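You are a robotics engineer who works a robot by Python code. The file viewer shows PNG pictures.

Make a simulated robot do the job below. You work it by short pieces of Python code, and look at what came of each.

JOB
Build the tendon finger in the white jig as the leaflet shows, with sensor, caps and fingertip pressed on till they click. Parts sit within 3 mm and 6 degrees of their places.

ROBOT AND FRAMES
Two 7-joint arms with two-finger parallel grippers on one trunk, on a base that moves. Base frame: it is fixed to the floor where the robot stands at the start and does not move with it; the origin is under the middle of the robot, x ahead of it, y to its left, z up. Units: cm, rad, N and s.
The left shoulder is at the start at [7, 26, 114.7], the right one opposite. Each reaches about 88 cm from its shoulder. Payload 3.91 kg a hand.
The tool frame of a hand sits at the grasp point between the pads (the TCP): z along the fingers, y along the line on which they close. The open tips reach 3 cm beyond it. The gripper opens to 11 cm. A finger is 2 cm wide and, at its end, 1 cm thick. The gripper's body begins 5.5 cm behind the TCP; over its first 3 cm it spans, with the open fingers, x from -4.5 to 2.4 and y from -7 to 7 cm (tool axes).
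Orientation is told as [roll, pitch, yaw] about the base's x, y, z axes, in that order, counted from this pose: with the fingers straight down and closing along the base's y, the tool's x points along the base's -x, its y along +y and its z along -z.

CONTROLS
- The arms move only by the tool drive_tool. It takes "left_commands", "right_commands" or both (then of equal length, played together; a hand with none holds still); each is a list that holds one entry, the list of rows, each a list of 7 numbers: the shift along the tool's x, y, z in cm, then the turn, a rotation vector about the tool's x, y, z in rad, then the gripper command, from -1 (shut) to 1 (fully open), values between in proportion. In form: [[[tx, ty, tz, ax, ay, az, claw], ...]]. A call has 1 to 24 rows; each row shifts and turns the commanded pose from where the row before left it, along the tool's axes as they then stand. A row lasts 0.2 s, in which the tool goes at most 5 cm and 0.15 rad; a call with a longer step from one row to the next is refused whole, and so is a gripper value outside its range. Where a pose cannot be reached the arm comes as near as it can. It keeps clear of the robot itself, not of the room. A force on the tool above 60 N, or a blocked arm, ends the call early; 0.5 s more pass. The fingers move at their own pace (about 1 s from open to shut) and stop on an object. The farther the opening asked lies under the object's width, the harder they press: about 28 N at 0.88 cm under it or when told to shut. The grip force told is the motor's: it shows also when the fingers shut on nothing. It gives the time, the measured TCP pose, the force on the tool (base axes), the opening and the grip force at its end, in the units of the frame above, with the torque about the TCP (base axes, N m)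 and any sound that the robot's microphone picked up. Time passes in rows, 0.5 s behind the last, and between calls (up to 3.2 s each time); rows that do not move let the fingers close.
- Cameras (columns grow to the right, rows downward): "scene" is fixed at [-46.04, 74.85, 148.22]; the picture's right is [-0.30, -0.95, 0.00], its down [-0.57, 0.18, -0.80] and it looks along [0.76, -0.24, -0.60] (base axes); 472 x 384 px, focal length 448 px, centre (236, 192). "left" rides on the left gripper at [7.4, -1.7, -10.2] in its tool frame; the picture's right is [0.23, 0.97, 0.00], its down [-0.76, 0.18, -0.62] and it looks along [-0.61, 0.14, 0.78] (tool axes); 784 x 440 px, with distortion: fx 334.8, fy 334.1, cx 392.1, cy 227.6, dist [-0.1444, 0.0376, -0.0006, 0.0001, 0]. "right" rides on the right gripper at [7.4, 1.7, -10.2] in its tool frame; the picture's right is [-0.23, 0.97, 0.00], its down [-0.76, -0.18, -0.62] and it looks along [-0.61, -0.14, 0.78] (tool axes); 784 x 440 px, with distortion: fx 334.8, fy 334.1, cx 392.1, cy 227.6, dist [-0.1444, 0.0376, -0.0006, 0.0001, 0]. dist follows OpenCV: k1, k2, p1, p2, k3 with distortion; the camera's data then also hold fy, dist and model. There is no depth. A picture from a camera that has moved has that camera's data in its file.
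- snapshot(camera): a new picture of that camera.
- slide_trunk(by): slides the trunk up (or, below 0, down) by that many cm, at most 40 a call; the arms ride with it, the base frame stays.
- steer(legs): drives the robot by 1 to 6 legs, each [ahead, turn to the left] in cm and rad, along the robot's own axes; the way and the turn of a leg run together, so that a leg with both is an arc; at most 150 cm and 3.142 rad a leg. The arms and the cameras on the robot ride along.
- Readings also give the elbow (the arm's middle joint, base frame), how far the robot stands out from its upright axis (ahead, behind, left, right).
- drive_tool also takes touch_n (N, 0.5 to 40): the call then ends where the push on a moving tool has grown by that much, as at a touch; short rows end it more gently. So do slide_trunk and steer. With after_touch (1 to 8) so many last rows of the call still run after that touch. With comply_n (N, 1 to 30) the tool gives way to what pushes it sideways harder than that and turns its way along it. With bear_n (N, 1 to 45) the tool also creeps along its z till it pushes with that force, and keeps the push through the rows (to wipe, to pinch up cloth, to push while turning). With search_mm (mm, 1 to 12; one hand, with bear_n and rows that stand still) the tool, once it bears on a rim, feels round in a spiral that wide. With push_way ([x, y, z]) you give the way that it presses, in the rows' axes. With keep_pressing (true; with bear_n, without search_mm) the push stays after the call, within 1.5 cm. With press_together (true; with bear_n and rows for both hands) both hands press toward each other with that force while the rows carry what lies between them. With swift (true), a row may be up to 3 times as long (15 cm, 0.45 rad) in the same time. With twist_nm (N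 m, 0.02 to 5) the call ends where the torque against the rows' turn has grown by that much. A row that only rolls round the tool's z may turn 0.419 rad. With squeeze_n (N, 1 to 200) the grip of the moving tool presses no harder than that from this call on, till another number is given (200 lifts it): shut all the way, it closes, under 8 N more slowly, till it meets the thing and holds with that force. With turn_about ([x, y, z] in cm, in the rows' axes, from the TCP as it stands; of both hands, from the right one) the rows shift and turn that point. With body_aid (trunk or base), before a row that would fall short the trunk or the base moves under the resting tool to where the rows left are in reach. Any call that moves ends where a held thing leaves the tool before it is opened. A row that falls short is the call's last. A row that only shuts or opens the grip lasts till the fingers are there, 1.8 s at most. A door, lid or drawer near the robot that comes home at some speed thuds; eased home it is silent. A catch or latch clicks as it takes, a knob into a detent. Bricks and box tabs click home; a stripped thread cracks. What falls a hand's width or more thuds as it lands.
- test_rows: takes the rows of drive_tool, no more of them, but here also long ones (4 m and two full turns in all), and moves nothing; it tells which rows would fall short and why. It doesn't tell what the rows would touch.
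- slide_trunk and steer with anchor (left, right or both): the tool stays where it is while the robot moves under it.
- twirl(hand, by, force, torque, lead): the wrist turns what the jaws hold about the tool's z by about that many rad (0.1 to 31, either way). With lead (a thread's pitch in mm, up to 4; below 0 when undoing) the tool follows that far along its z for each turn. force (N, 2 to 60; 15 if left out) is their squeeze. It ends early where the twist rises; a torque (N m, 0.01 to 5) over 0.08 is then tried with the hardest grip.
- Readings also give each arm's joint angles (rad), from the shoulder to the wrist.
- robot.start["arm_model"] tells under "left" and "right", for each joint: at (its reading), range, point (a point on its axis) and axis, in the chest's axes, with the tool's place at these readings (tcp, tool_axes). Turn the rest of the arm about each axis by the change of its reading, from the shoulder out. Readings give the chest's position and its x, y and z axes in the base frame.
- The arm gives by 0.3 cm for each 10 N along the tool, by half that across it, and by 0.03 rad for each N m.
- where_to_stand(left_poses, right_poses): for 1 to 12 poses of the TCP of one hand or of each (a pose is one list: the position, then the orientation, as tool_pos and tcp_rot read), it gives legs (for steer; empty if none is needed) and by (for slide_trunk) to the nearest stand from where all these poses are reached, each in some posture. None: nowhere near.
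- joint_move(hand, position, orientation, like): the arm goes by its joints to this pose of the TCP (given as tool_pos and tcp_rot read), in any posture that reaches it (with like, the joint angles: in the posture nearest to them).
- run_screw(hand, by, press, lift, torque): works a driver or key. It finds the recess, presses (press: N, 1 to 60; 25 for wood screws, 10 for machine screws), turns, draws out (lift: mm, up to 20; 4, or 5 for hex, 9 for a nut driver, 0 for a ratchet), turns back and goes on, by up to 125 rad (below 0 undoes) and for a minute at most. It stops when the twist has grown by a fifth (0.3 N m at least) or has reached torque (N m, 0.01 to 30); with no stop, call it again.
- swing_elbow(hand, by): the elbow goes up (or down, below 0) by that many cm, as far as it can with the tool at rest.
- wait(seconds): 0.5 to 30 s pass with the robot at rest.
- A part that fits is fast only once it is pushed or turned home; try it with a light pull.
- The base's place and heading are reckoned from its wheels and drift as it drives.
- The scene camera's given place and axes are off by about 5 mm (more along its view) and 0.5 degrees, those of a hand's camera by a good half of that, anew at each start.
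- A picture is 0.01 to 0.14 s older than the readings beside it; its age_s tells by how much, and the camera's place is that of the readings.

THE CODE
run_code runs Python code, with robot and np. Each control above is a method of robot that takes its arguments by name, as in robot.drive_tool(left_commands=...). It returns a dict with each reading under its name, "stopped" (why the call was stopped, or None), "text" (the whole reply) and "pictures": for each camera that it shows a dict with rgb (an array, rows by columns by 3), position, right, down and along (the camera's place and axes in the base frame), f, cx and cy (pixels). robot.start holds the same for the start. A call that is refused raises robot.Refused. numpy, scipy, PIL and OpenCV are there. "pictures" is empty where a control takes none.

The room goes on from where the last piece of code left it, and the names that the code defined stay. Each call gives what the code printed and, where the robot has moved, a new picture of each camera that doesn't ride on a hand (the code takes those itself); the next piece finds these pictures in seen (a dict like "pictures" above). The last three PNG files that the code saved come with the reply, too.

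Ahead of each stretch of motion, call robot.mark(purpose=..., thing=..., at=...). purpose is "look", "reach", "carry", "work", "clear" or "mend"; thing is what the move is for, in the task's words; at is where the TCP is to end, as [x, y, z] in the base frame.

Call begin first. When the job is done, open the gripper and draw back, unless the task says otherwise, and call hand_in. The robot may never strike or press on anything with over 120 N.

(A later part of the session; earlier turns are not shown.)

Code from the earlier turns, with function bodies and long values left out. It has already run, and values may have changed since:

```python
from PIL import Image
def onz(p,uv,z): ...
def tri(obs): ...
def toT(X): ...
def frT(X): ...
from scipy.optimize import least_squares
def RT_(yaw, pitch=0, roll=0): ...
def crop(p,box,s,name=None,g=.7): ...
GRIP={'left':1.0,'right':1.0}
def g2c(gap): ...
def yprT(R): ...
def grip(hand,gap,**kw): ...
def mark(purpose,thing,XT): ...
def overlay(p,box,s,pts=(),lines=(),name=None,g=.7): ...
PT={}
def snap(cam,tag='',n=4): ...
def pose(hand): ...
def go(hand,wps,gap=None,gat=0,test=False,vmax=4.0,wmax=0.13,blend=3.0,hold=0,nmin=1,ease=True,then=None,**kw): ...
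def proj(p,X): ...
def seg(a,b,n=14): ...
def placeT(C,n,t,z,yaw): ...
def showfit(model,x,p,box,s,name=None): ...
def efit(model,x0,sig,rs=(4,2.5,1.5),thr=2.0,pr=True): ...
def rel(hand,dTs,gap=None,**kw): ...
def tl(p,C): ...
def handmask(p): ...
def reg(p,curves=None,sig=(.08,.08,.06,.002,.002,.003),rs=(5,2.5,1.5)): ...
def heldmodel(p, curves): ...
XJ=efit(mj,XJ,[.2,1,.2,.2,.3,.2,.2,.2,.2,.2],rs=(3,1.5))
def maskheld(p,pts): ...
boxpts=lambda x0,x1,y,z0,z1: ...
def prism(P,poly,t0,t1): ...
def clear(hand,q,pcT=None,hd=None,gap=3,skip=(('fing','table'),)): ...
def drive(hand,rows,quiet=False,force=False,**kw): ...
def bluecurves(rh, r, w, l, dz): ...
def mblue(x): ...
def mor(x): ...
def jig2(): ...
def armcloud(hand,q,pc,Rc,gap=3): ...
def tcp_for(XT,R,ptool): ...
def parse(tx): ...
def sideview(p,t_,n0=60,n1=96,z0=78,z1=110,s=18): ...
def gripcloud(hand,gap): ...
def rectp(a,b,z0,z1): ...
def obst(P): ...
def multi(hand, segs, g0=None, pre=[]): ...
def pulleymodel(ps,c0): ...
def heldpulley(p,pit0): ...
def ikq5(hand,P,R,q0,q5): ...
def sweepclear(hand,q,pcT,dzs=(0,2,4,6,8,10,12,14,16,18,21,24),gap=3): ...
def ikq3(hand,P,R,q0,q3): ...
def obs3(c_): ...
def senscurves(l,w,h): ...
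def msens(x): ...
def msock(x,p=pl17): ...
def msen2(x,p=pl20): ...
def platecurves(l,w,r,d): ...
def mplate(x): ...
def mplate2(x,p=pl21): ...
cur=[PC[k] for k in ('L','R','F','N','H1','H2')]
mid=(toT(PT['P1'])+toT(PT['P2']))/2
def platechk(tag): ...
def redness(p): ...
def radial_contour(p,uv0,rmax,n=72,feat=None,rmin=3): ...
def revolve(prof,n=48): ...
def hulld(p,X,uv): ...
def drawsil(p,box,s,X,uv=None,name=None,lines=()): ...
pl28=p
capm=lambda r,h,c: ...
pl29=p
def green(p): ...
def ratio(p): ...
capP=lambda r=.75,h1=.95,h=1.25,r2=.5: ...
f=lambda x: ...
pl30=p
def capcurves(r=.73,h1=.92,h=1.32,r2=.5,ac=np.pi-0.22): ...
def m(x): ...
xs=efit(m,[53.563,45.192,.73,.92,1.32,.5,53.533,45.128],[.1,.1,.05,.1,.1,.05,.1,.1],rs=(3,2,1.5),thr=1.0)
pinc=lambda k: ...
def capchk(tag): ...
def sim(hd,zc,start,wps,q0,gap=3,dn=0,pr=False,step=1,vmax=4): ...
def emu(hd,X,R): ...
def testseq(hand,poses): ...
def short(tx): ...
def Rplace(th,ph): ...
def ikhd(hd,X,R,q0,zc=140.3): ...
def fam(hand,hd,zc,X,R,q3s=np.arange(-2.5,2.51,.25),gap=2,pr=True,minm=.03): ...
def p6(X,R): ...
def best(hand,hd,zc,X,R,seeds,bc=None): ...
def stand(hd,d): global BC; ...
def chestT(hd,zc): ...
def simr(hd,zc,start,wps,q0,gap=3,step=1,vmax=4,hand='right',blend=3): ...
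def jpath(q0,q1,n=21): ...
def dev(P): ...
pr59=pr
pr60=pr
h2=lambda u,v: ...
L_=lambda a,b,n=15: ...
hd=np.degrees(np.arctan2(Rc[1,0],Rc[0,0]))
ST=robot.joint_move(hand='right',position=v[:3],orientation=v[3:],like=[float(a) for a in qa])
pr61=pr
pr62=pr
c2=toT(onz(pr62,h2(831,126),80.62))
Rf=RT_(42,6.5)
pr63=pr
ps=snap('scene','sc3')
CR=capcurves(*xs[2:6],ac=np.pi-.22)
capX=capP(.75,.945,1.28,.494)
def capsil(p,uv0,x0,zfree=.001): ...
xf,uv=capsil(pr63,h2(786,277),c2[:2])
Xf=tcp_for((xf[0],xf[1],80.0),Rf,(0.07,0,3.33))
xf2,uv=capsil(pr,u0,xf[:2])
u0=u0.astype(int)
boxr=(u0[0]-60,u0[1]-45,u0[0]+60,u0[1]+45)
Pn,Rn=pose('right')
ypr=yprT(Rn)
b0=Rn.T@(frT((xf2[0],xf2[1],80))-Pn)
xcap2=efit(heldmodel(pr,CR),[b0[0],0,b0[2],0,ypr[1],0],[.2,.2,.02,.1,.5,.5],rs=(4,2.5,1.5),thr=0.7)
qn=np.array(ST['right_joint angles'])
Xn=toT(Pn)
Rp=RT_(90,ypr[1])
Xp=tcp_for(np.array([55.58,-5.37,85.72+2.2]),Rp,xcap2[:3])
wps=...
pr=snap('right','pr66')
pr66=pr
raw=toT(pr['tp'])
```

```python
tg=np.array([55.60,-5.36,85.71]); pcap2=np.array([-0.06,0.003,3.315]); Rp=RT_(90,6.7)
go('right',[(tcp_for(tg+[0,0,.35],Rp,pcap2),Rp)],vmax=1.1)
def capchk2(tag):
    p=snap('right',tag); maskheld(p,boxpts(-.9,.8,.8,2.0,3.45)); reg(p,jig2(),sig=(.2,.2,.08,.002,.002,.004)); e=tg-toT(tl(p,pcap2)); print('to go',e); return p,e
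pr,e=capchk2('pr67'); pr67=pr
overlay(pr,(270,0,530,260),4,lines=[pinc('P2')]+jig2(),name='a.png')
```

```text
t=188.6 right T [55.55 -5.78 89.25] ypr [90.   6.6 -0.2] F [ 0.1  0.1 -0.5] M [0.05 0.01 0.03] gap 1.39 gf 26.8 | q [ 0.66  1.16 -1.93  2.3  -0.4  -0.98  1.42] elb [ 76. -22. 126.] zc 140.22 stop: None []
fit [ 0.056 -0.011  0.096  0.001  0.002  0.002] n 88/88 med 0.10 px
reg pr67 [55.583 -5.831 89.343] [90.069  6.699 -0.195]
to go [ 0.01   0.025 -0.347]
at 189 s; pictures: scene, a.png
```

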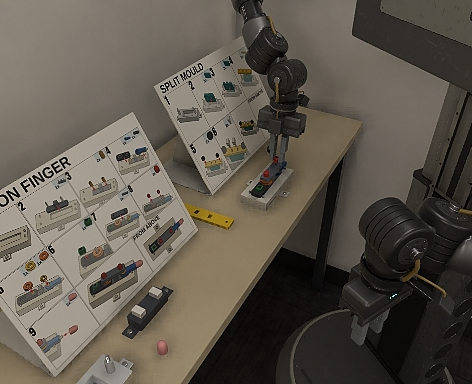

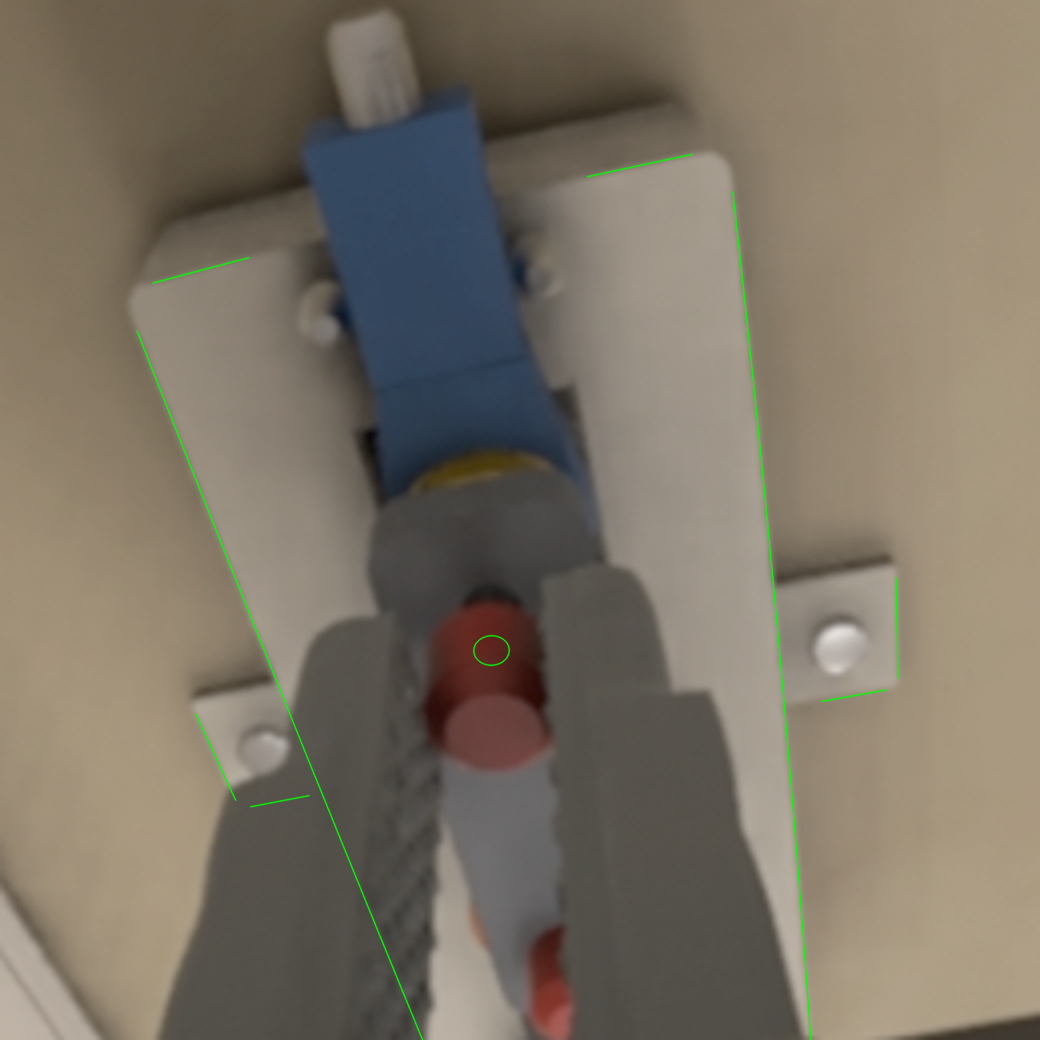

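```python
rel('right',[(.01,.02,-.18),(0,0,-.15),(0,0,-.15),(0,0,-.2),(0,0,-.2),(0,0,-.15)],touch_n=7)
pr,e=capchk2('pr68'); pr68=pr
x2=efit(heldmodel(pr,CR),xcap2,[.2,.2,.05,.1,3,1],rs=(2.5,1.5),thr=1.0)
overlay(pr,(270,0,530,260),4,lines=[],name='a.png')
```

```text
t=190.0 right T [55.66 -5.75 88.53] ypr [90.1  6.7 -0.3] F [0.5 0.2 7. ] M [ 0.05  0.01 -0.02] gap 1.39 gf 26.7 | q [ 0.64  1.15 -1.93  2.27 -0.36 -0.96  1.39] elb [ 76. -23. 125.] zc 140.24 stop: None []
fit [-0.042 -0.139  0.01   0.001  0.002  0.001] n 91/91 med 0.16 px
reg pr68 [55.536 -5.824 88.536] [90.09   6.79  -0.228]
to go [0.055 0.012 0.459]
fit [-0.037  0.004  3.311  0.     7.154 -0.01 ] n 48/52 med 0.18 px
at 190 s; pictures: scene, a.png
```

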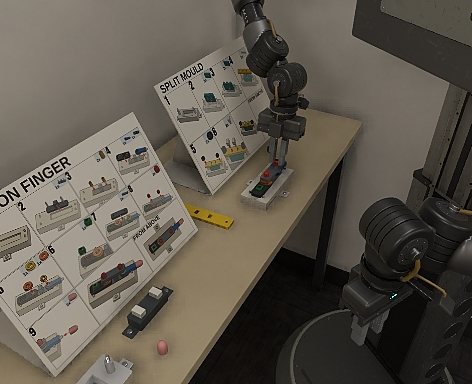

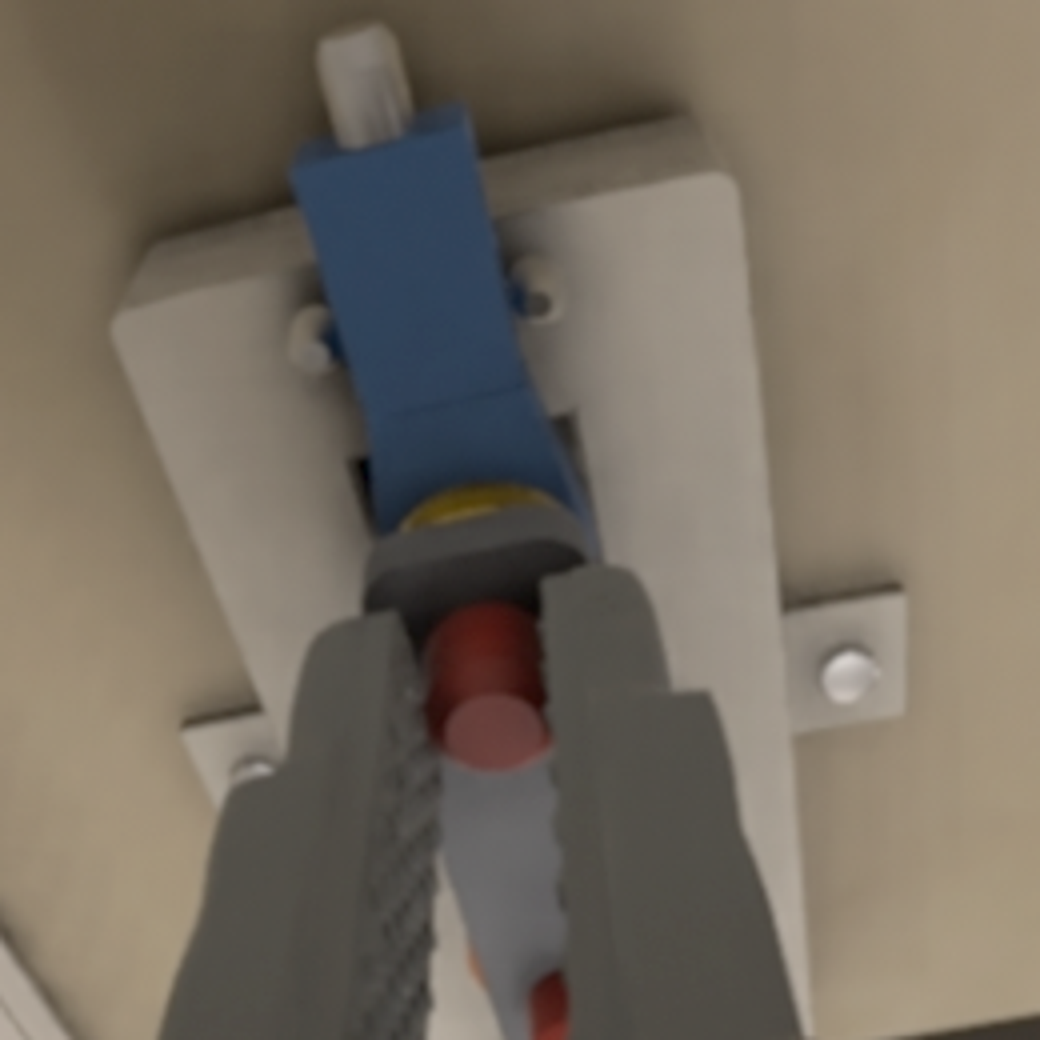

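```python
mark('work','red cap',(55.56,-5.82,88.25))
g=GRIP['right']; pw=[float(v) for v in pose('right')[1].T@np.array([0,0,-1.])]; print(pw)
drive('right',[[0,0,0,0,0,0,g]]*6,bear_n=22,push_way=pw)
pr,e=capchk2('pr69'); pr69=pr
x2=efit(heldmodel(pr,CR),xcap2,[.05,.05,.3,.1,3,1],rs=(3,2.5,1.5),thr=1.0)
overlay(pr,(270,0,530,260),4,lines=[],name='a.png')
```

```text
[0.11822633546768134, 0.003952599087446549, 0.9929788067035152]
t=191.4 right T [55.56 -5.84 88.15] ypr [90.1  6.8 -0.4] F [-0.3 -3.  16.4] M [-0.06 -0.05  0.01] gap 1.41 gf 27.4 | q [ 0.63  1.15 -1.92  2.26 -0.34 -0.96  1.37] elb [ 76. -22. 125.] zc 140.29 stop: None ['heard: snap']
fit [-0.061 -0.03   0.048  0.001  0.002  0.002] n 86/86 med 0.12 px
reg pr69 [55.489 -5.814 88.197] [90.172  6.894 -0.329]
to go [ 0.096 -0.003  0.797]
fit [-0.044 -0.003  3.073  0.     6.921 -0.187] n 48/52 med 0.24 px
at 193 s; pictures: scene, a.png
```

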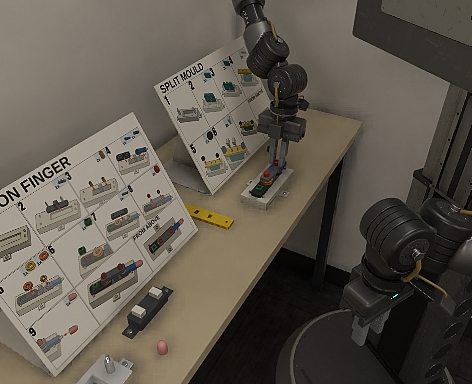

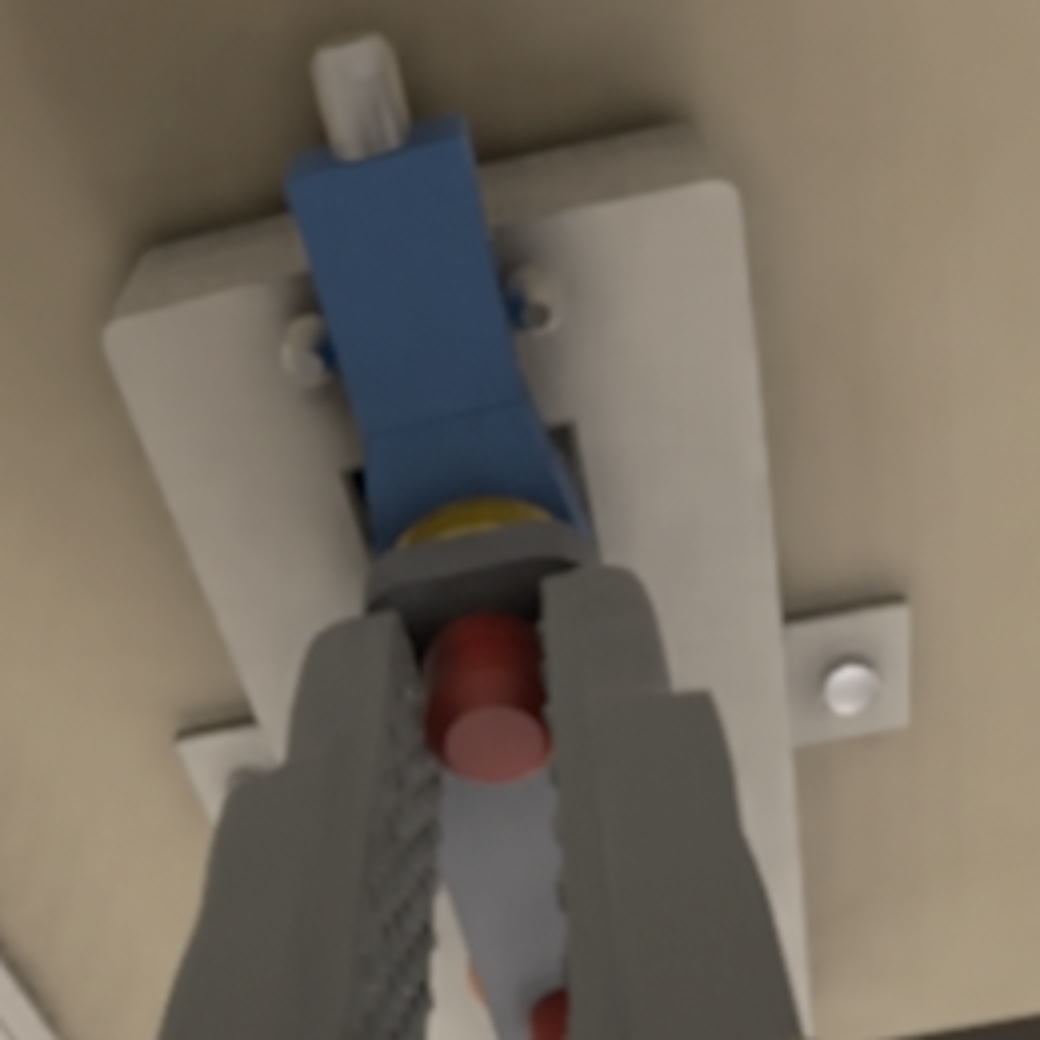

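```python
ims=[];UV={}
for q_ in (pl28,pl29,pl30,pr60,pr61):
    u=proj(q_,frT((51.25,51.3,81.3)))[0]; print(q_['tag'],u)
    w=40 if q_['cam']=='left' else 20; ui=u.astype(int); ims.append(crop(q_,(ui[0]-w,ui[1]-w,ui[0]+w,ui[1]+w),200//w,g=.8)); UV[q_['tag']]=u
ims.append(crop(ps,(142,327,182,367),10,g=.8))
Image.fromarray(np.vstack([np.hstack(ims[:3]),np.hstack(ims[3:])])).save('a.png')
reg(pr59,jig2())
peg=lambda n,t0,t1,z,r,yaw=0:[np.array([frT((n+r*np.cos(a)+(t-t1)*np.tan(np.radians(-yaw)),t,z+r*np.sin(a))) for a in np.linspace(0,2*np.pi,30)]) for t in (t0,t1)]
ims=[]
for q_,w in ((pr59,20),(pr67,30),(pr68,30)):
    ui=proj(q_,frT((55.56,-10.8,82.9)))[0].astype(int); ims.append(overlay(q_,(ui[0]-w,ui[1]-w,ui[0]+w,ui[1]+w),300//w,lines=peg(55.56,-10.3,-11.6,82.9,.42),g=.7))
Image.fromarray(np.hstack(ims)).save('b.png')
```

```text
pl28 [505.443  52.977]
pl29 [523.921  73.12 ]
pl30 [525.088  70.623]
pr60 [351.769 269.902]
pr61 [564.688  54.617]
fit [-0.015 -0.058 -0.109 -0.003  0.    -0.002] n 82/127 med 0.14 px
reg pr59 [ 44.999 -20.061  92.001] [55.144 27.808 -0.34 ]
at 193 s; pictures: a.png, b.png
```

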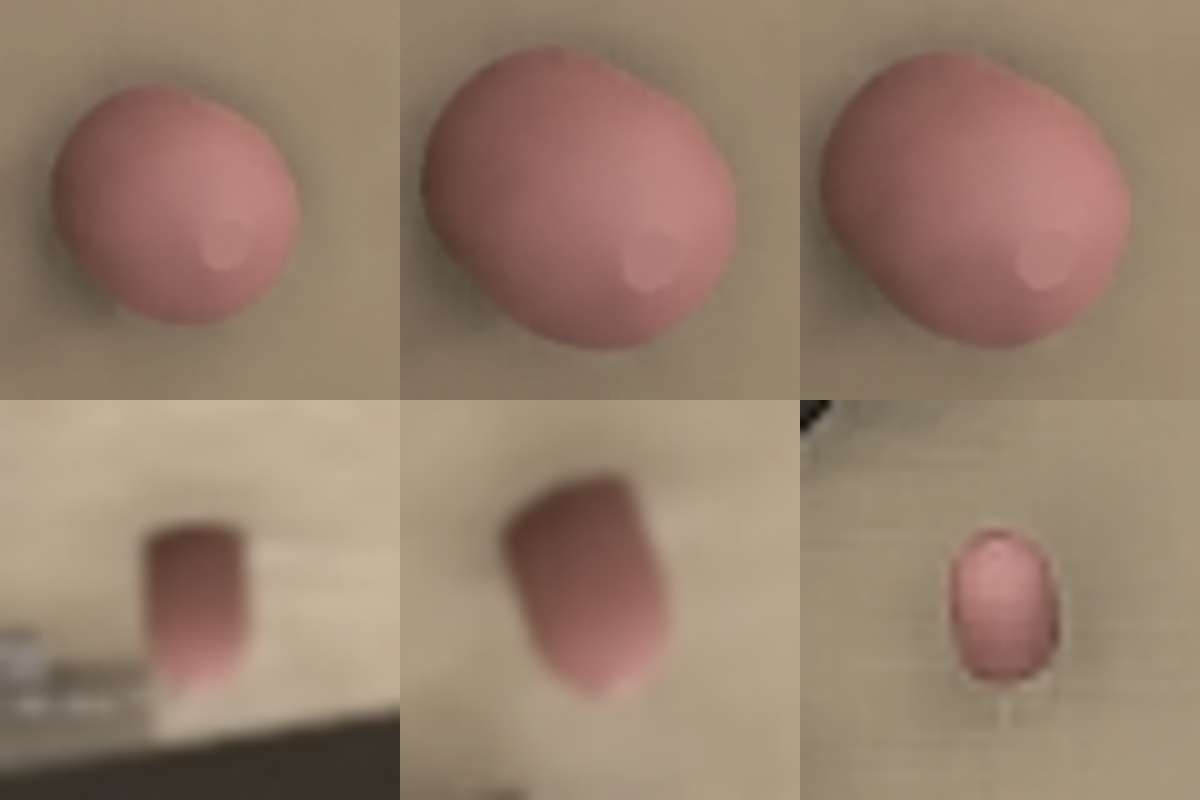

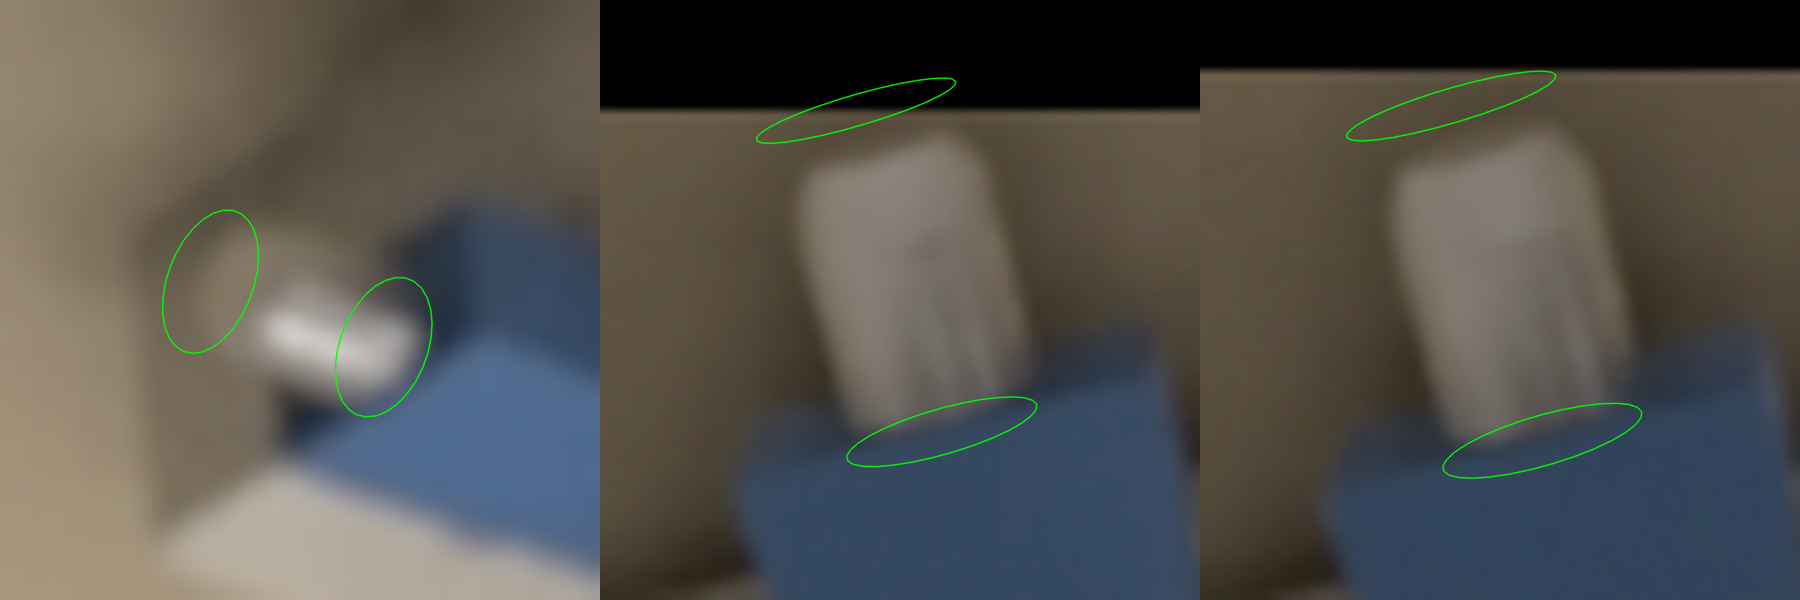

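```python
def tipP(r,h1,h,rt=.2,k=0.72,m=.58): return revolve([(r,0),(r,h1),(r*k,h1+(h-h1)*m),(rt,h)])
def pinkf(p):
    a=p['rgb'].astype(float); return (a[...,0]+a[...,2]-2*a[...,1])/(a.sum(-1)+10)
CT={}
for q_,u0,rm in ((pl28,(500,52),34),(pl29,(519,72),42),(pl30,(520,70),42),(pr60,(350,269.5),13),(pr61,(562.5,52),16)):
    CT[q_['tag']]=(q_,radial_contour(q_,u0,rm,feat=pinkf(q_),rmin=rm*.25))
def f(x):
    out=[]
    for i,(k,(q_,uv)) in enumerate(CT.items()):
        d=x[7+2*i:9+2*i]; out+=[hulld(q_,placeT(tipP(*x[2:5],k=x[5],m=x[6]),x[0]+d[0],x[1]+d[1],80,0),uv),d/(.06 if q_['cam']=='left' else .3)]
    d=x[9:11]; out.append(3*(proj(pl29,frT((x[0]+d[0],x[1]+d[1],80+x[4])))[0]-[483+(652-400+.5)/5-.5,33+(261+.5)/5-.5]))
    return np.concatenate(out+[[(x[5]-.72)*10,(x[6]-.58)*10]])
s=least_squares(f,[51.3,51.1,.9,1.5,2.7,.72,.58]+[0]*10,loss='soft_l1',f_scale=.4); xt=s.x; print(xt,np.abs(s.fun).mean())
ims=[]
for i,(k,(q_,uv)) in enumerate(CT.items()):
    if i==2: continue
    d=xt[7+2*i:9+2*i]; w=40 if q_['cam']=='left' else 20; ui=UV[k].astype(int); ims.append(drawsil(q_,(ui[0]-w,ui[1]-w,ui[0]+w,ui[1]+w),200//w,placeT(tipP(*xt[2:5],k=xt[5],m=xt[6]),xt[0]+d[0],xt[1]+d[1],80,0),uv))
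Image.fromarray(np.hstack(ims)).save('a.png')
print('rack',[toT(onz(pl28,h2(*u),z)).round(1) for u,z in (((745,423),80),((1000,323),80),((750,468),82),((1022,360),82),((1083,303),80.3),((1200,130),80.3),((1285,245),80))])
print('rack block',[toT(onz(pl28,h2(*u),83.5)).round(1) for u in ((775,497),(825,480),(850,520),(803,545))])
```

```text
[51.25  51.172  0.893  1.437  2.51   0.893  0.465 -0.018 -0.052  0.014  0.01  -0.006  0.009  0.252  0.5    0.176  0.004] 0.31415853875452887
rack [array([56.9, 41.6, 80. ]), array([57.1, 49.6, 80. ]), array([57.2, 41.7, 82. ]), array([57.1, 49.7, 82. ]), array([57.3, 51.9, 80.3]), array([53.9, 55.6, 80.3]), array([58.2, 57.7, 80. ])]
rack block [array([57.3, 42.5, 83.5]), array([57.3, 43.9, 83.5]), array([59. , 43.9, 83.5]), array([59.3, 42.4, 83.5])]
at 193 s; pictures: a.png
```

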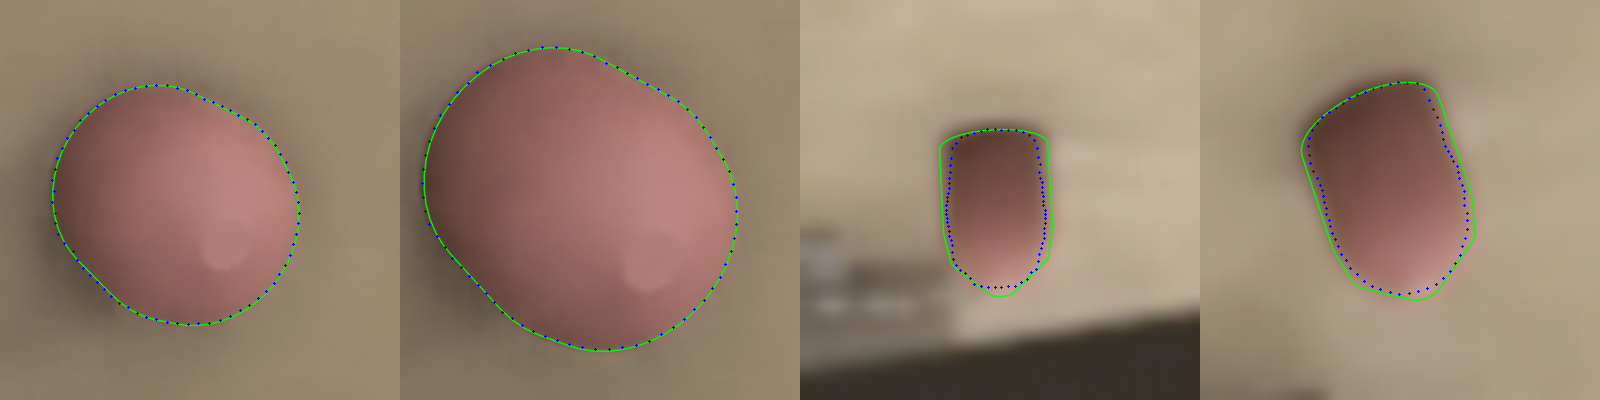

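```python
Pn,Rn=pose('right'); Xn=toT(Pn)
mark('clear','red cap',(Xn[0],Xn[1],91.5))
g=GRIP['right']; upv=[float(v) for v in Rn.T@np.array([0,0,.25])]
rows=multi('right',[([((Xn[0],Xn[1],91.4),None)],dict(vmax=2.5,blend=1.5),None)],g0=3.4,pre=[upv+[0,0,0,g],upv+[0,0,0,g],[0,0,0,0,0,0,g2c(3.4)]])
drive('right',rows)
pr=snap('right','pr70'); pr70=pr; reg(pr,jig2(),sig=(.2,.2,.08,.002,.002,.004))
def m(x): return [(pr70,placeT(C,x[0],x[1],x[2],90)) for C in CR]+[(pr70,placeT(C,x[3],x[1]+5.98,x[4],90)) for C in CR]
xcc=efit(m,[55.58,-5.36,85.05,55.6,85.05],[.1,.03,.3,.1,.3],rs=(3,2,1.5),thr=1)
showfit(m,xcc,pr,(300,60,500,260),6,'a.png')
th=55; az=75; Rk=RT_(az-180,-th); KC=np.array([-.96,0,2.98])
PKc=np.array([51.42,51.25,80.]); fw=np.array([np.cos(np.radians(az)),np.sin(np.radians(az)),0])
Xk=tcp_for(PKc+[0,0,.35]+.1*fw,Rk,KC); print(Xk)
qn=np.array(ST['right_joint angles']); Pn,Rn=pose('right')
wps=[((53,22,91.5),RT_(175,-8)),(Xk+[0,-.5,3.6],Rk)]
q=simr(hd,140.3,(toT(Pn),Rn),wps+[(Xk,None)],qn,step=2)
go('right',wps,wmax=.145,test=True)
print(testseq('right',wps+[(Xk,Rk)]))
```

```text
t=194.1 right T [55.72 -5.72 91.47] ypr [90.   6.7 -0.2] F [0.1 0.1 0.3] M [0.03 0.01 0.01] gap 3.39 gf 0.1 | q [ 0.71  1.19 -1.92  2.37 -0.51 -0.99  1.52] elb [ 76. -23. 127.] zc 140.27 stop: None []
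fit [-0.022 -0.025 -0.014 -0.     0.     0.003] n 89/89 med 0.08 px
reg pr70 [55.684 -5.72  91.456] [90.125  6.674 -0.199]
fit [55.601 -5.367 85.159 55.661 85.183] n 98/104 med 0.23 px
[50.957 49.521 82.846]
[55.7 -5.7 91.5] [90.  7. -0.] e0.0 [ 0.71  1.19 -1.92  2.37 -0.51 -0.99  1.52] [ 77. -22. 127.] [(9.9, 'elbow', 'back'), (10.8, 'fing', 'leaf2')]
[55.3 -2.2 91.5] [101.   5.  -1.] e0.0 [ 0.89  1.   -1.99  2.36 -0.84 -0.99  1.76] [ 78. -15. 125.] [(9.3, 'elbow', 'back'), (11.0, 'fing', 'leaf2')]
[54.9  2.6 91.5] [116.   2.  -3.] e0.0 [ 1.03  0.78 -2.04  2.32 -1.1  -0.91  1.89] [ 78.  -6. 124.] [(10.3, 'elbow', 'back'), (10.3, 'elbow', 'leaf2')]
[54.4  7.3 91.5] [130.  -0.  -3.] e0.0 [ 1.11  0.61 -2.04  2.24 -1.22 -0.8   1.82] [ 76.   1. 124.] [(10.7, 'elbow', 'leaf2'), (11.9, 'fing', 'leaf2')]
[54.  12.  91.5] [144.  -3.  -3.] e0.0 [ 1.16  0.48 -2.03  2.14 -1.27 -0.69  1.65] [ 74.   6. 125.] [(11.9, 'elbow', 'leaf2'), (12.4, 'fing', 'leaf1')]
[53.5 16.8 91.5] [159.  -6.  -2.] e0.0 [ 1.2   0.36 -2.02  2.02 -1.29 -0.6   1.41] [ 72.  10. 126.] [(10.5, 'fing', 'leaf1'), (13.1, 'body', 'leaf1')]
[53.1 21.4 91.4] [173.  -8.  -0.] e0.0 [ 1.24  0.25 -2.01  1.87 -1.29 -0.52  1.13] [ 70.  14. 127.] [(10.8, 'fing', 'leaf1'), (12.2, 'cam', 'leaf1')]
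[52.7 25.9 90.8] [-175.  -14.   -4.] e0.0 [ 1.25  0.14 -2.06  1.77 -1.27 -0.62  0.96] [ 67.  17. 127.] [(10.6, 'fing', 'leaf1'), (13.2, 'cam', 'leaf1')]
[52.4 30.3 90. ] [-164.  -22.   -8.] e0.0 [ 1.25  0.05 -2.13  1.67 -1.19 -0.74  0.75] [ 64.  19. 127.] [(9.9, 'fing', 'leaf1'), (13.8, 'cam', 'leaf1')]
[52.  34.7 89.1] [-153.  -29.  -10.] e0.0 [ 1.27 -0.03 -2.24  1.58 -1.03 -0.84  0.5 ] [ 62.  20. 127.] [(9.4, 'fing', 'leaf1'), (13.4, 'body', 'leaf1')]
[51.7 39.  88.3] [-141.  -38.  -10.] e0.0 [ 1.29 -0.12 -2.4   1.48 -0.77 -0.89  0.24] [ 59.  22. 128.] [(9.2, 'fing', 'leaf1'), (12.7, 'body', 'leaf1')]
[51.4 43.4 87.5] [-127.  -46.   -8.] e0.0 [ 1.27 -0.15 -2.52  1.36 -0.45 -0.92 -0.14] [ 58.  22. 127.] [(9.3, 'fing', 'leaf1'), (11.7, 'flange', 'table')]
[51.  48.1 86.3] [-110.  -53.   -2.] e0.0 [ 1.17 -0.12 -2.52  1.16 -0.04 -0.86 -0.72] [ 58.  20. 123.] [(9.1, 'fing', 'leaf1'), (9.3, 'flange', 'table')]
[51.  49.5 82.8] [-105.  -55.    0.] e0.0 [ 1.03 -0.14 -2.52  0.91  0.11 -0.73 -0.91] [ 56.  19. 119.] [(5.5, 'flange', 'table'), (7.8, 'j6', 'table')]
23 every row is in reach
every row is in reach
at 194 s; pictures: scene, a.png
```

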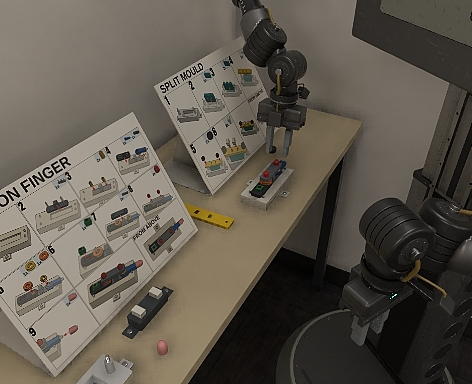

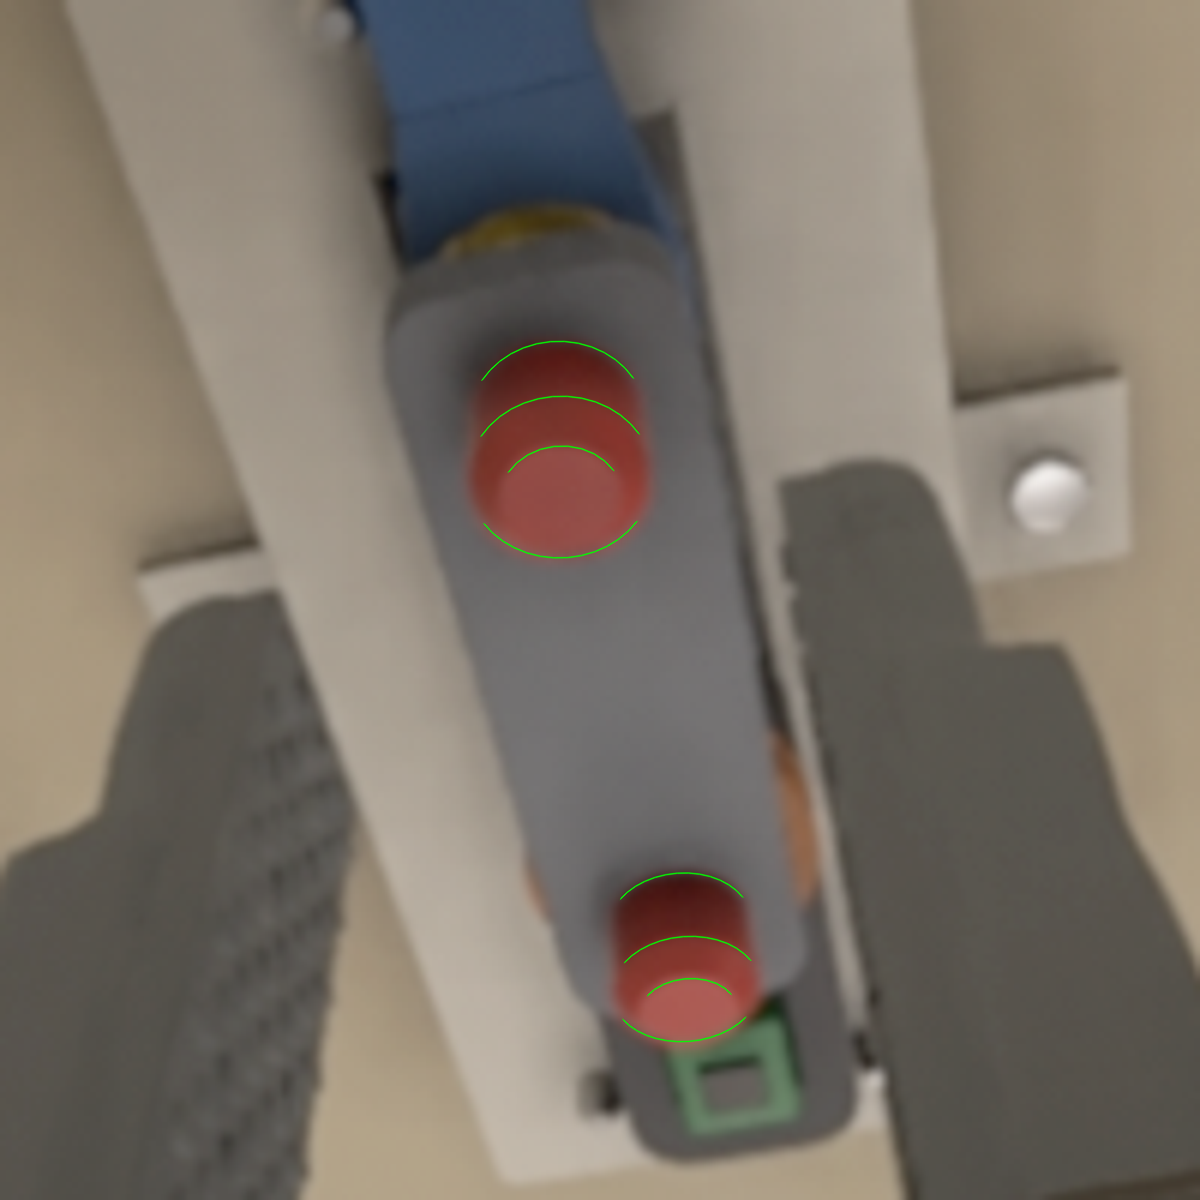

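```python
PCs=[seg((-3.4,1.31,0),(3.4,1.31,0),20),seg((-3.4,-1.31,0),(3.4,-1.31,0),20),seg((4.33,-.6,0),(4.33,.6,0),8)]
def m(x): return [(q_,placeT(C,x[0],x[1],x[2],x[3])) for q_ in (pr59,pr70,pr66) for C in PCs]
xp=efit(m,[55.6,-2.38,84.87,-90.4],[.1,.1,.3,1],rs=(2.5,1.5),thr=1.5)
u=proj(pr59,frT((55.64,.6,85.7)))[0]; uvs=radial_contour(pr59,u,11,feat=pinkf(pr59),rmin=3)
s=least_squares(lambda x:np.r_[hulld(pr59,placeT(capX,x[0],x[1],x[2],0),uvs)+x[3],(x[:2]-[xp[0]+.02,xp[1]+3])/.01],[55.63,.6,85.1,0],loss='soft_l1',f_scale=.3); print('cap1',s.x)
drawsil(pr59,(395,195,485,265),14,placeT(capX,*s.x[:3],0),uvs,'a.png',lines=[C for q_,C in m(xp) if q_ is pr59])
# closest views of the leaflet's final picture
LF=frT((65.5,42,85.5)); cand=[]
for k,v in list(globals().items()):
    if isinstance(v,dict) and 'rgb' in v and v.get('cam') in ('left','right') and k not in ('p','pr','ps','q_','q35','v'):
        d=LF-v['position']
        if d@v['along']>.55*np.linalg.norm(d):
            u=proj(v,LF)[0]
            if 10<u[0]<774 and 10<u[1]<430 and not handmask(v)[int(u[1]),int(u[0])]: cand.append((np.linalg.norm(d),k,u))
cand.sort(key=lambda c:c[0]); print([(round(c[0]),c[1],c[2].round()) for c in cand[:10]])
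ims=[np.array(Image.fromarray(crop(globals()[k],(int(u[0])-60,int(u[1])-60,int(u[0])+60,int(u[1])+60),5,g=.8)).rotate(180)) for d,k,u in cand[:6]]
while len(ims)<6: ims.append(ims[0]*0)
Image.fromarray(np.vstack([np.hstack(ims[:3]),np.hstack(ims[3:6])])).save('b.png')
```

```text
fit [ 55.667  -2.312  84.927 -91.063] n 113/144 med 0.29 px
cap1 [55.688  0.687 85.03   0.825]
[(14, 'pl7', array([723., 168.])), (14, 'pl6', array([724., 169.])), (16, 'pl5', array([654., 133.])), (23, 'pl21', array([763., 241.])), (41, 'pr61', array([447.,  89.])), (62, 'pl3', array([334., 103.])), (63, 'pr1', array([661., 195.])), (71, 'pl2', array([322., 190.])), (76, 'pr3', array([594.,  36.])), (82, 'pr2', array([586., 128.]))]
at 194 s; pictures: a.png, b.png
```

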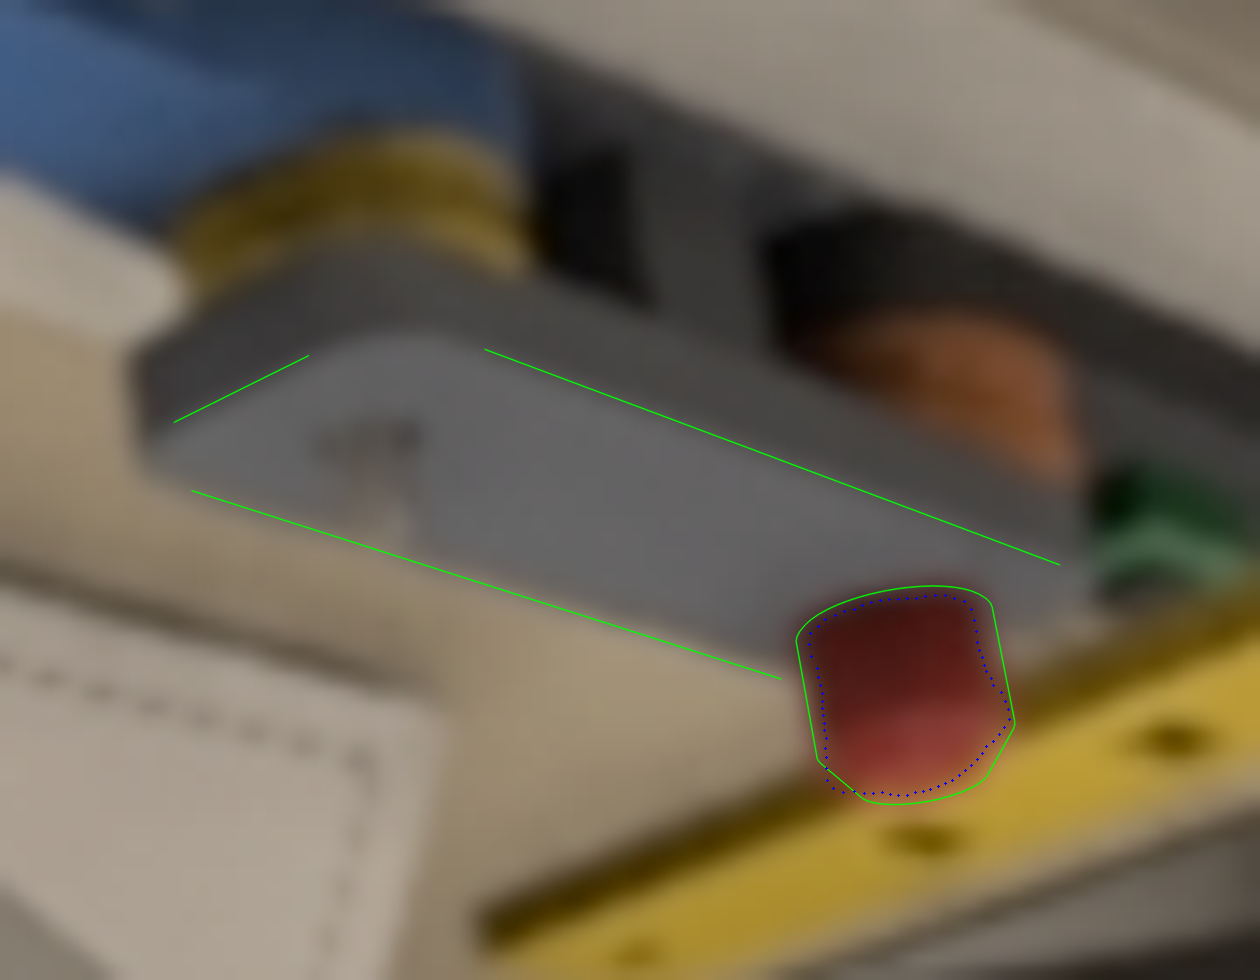

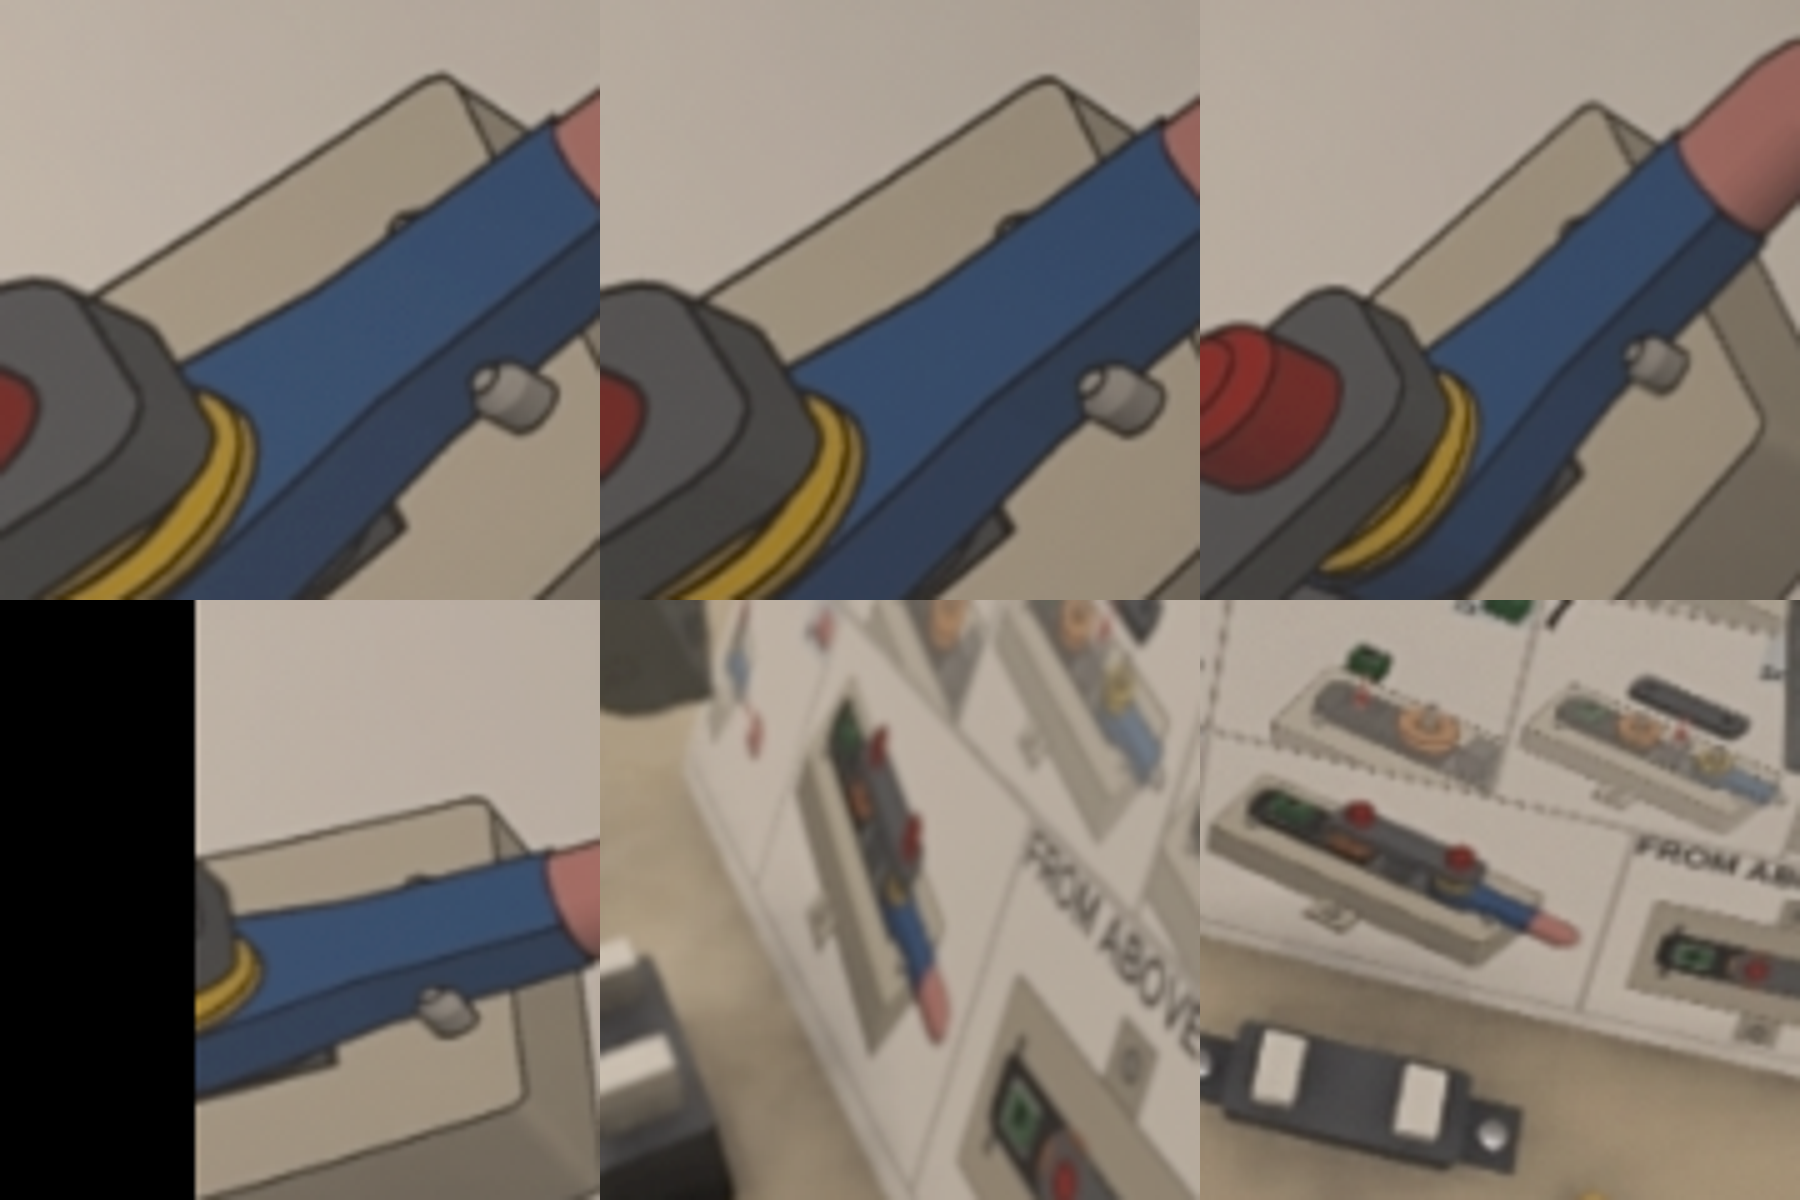

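```python
mark('reach','pink fingertip',Xk)
go('right',wps,wmax=.145)
pr=snap('right','pr71'); pr71=pr
TP=tipP(*xt[2:5],k=xt[5],m=xt[6])
def tipsil(p,x0):
    u0=proj(p,frT((x0[0],x0[1],81.1)))[0]; uv=radial_contour(p,u0,40,feat=pinkf(p),rmin=8)
    s=least_squares(lambda x:hulld(p,placeT(TP,x[0],x[1],80,0),uv)+x[2],[x0[0],x0[1],0],loss='soft_l1',f_scale=.3); print('tip',s.x,np.abs(s.fun).mean()); return s.x,uv
xk,uv=tipsil(pr,PKc)
drawsil(pr,(0,0,784,440),2,placeT(TP,xk[0],xk[1],80,0),uv,'a.png')
ps=snap('scene','sc4'); crop(ps,(90,200,290,384),5,'b.png',.9)
```

```text
t=199.1 right T [51.05 49.03 86.23] ypr [-104.5  -55.2    0.8] F [0.1 0.  0. ] M [ 0.03  0.01 -0.01] gap 3.39 gf 0.0 | q [ 1.16 -0.14 -2.56  1.11  0.04 -0.84 -0.79] elb [ 58.  20. 123.] zc 140.26 stop: None []
tip [51.41  51.196  0.133] 0.13423332618804837
at 199 s; pictures: scene, a.png, b.png
```

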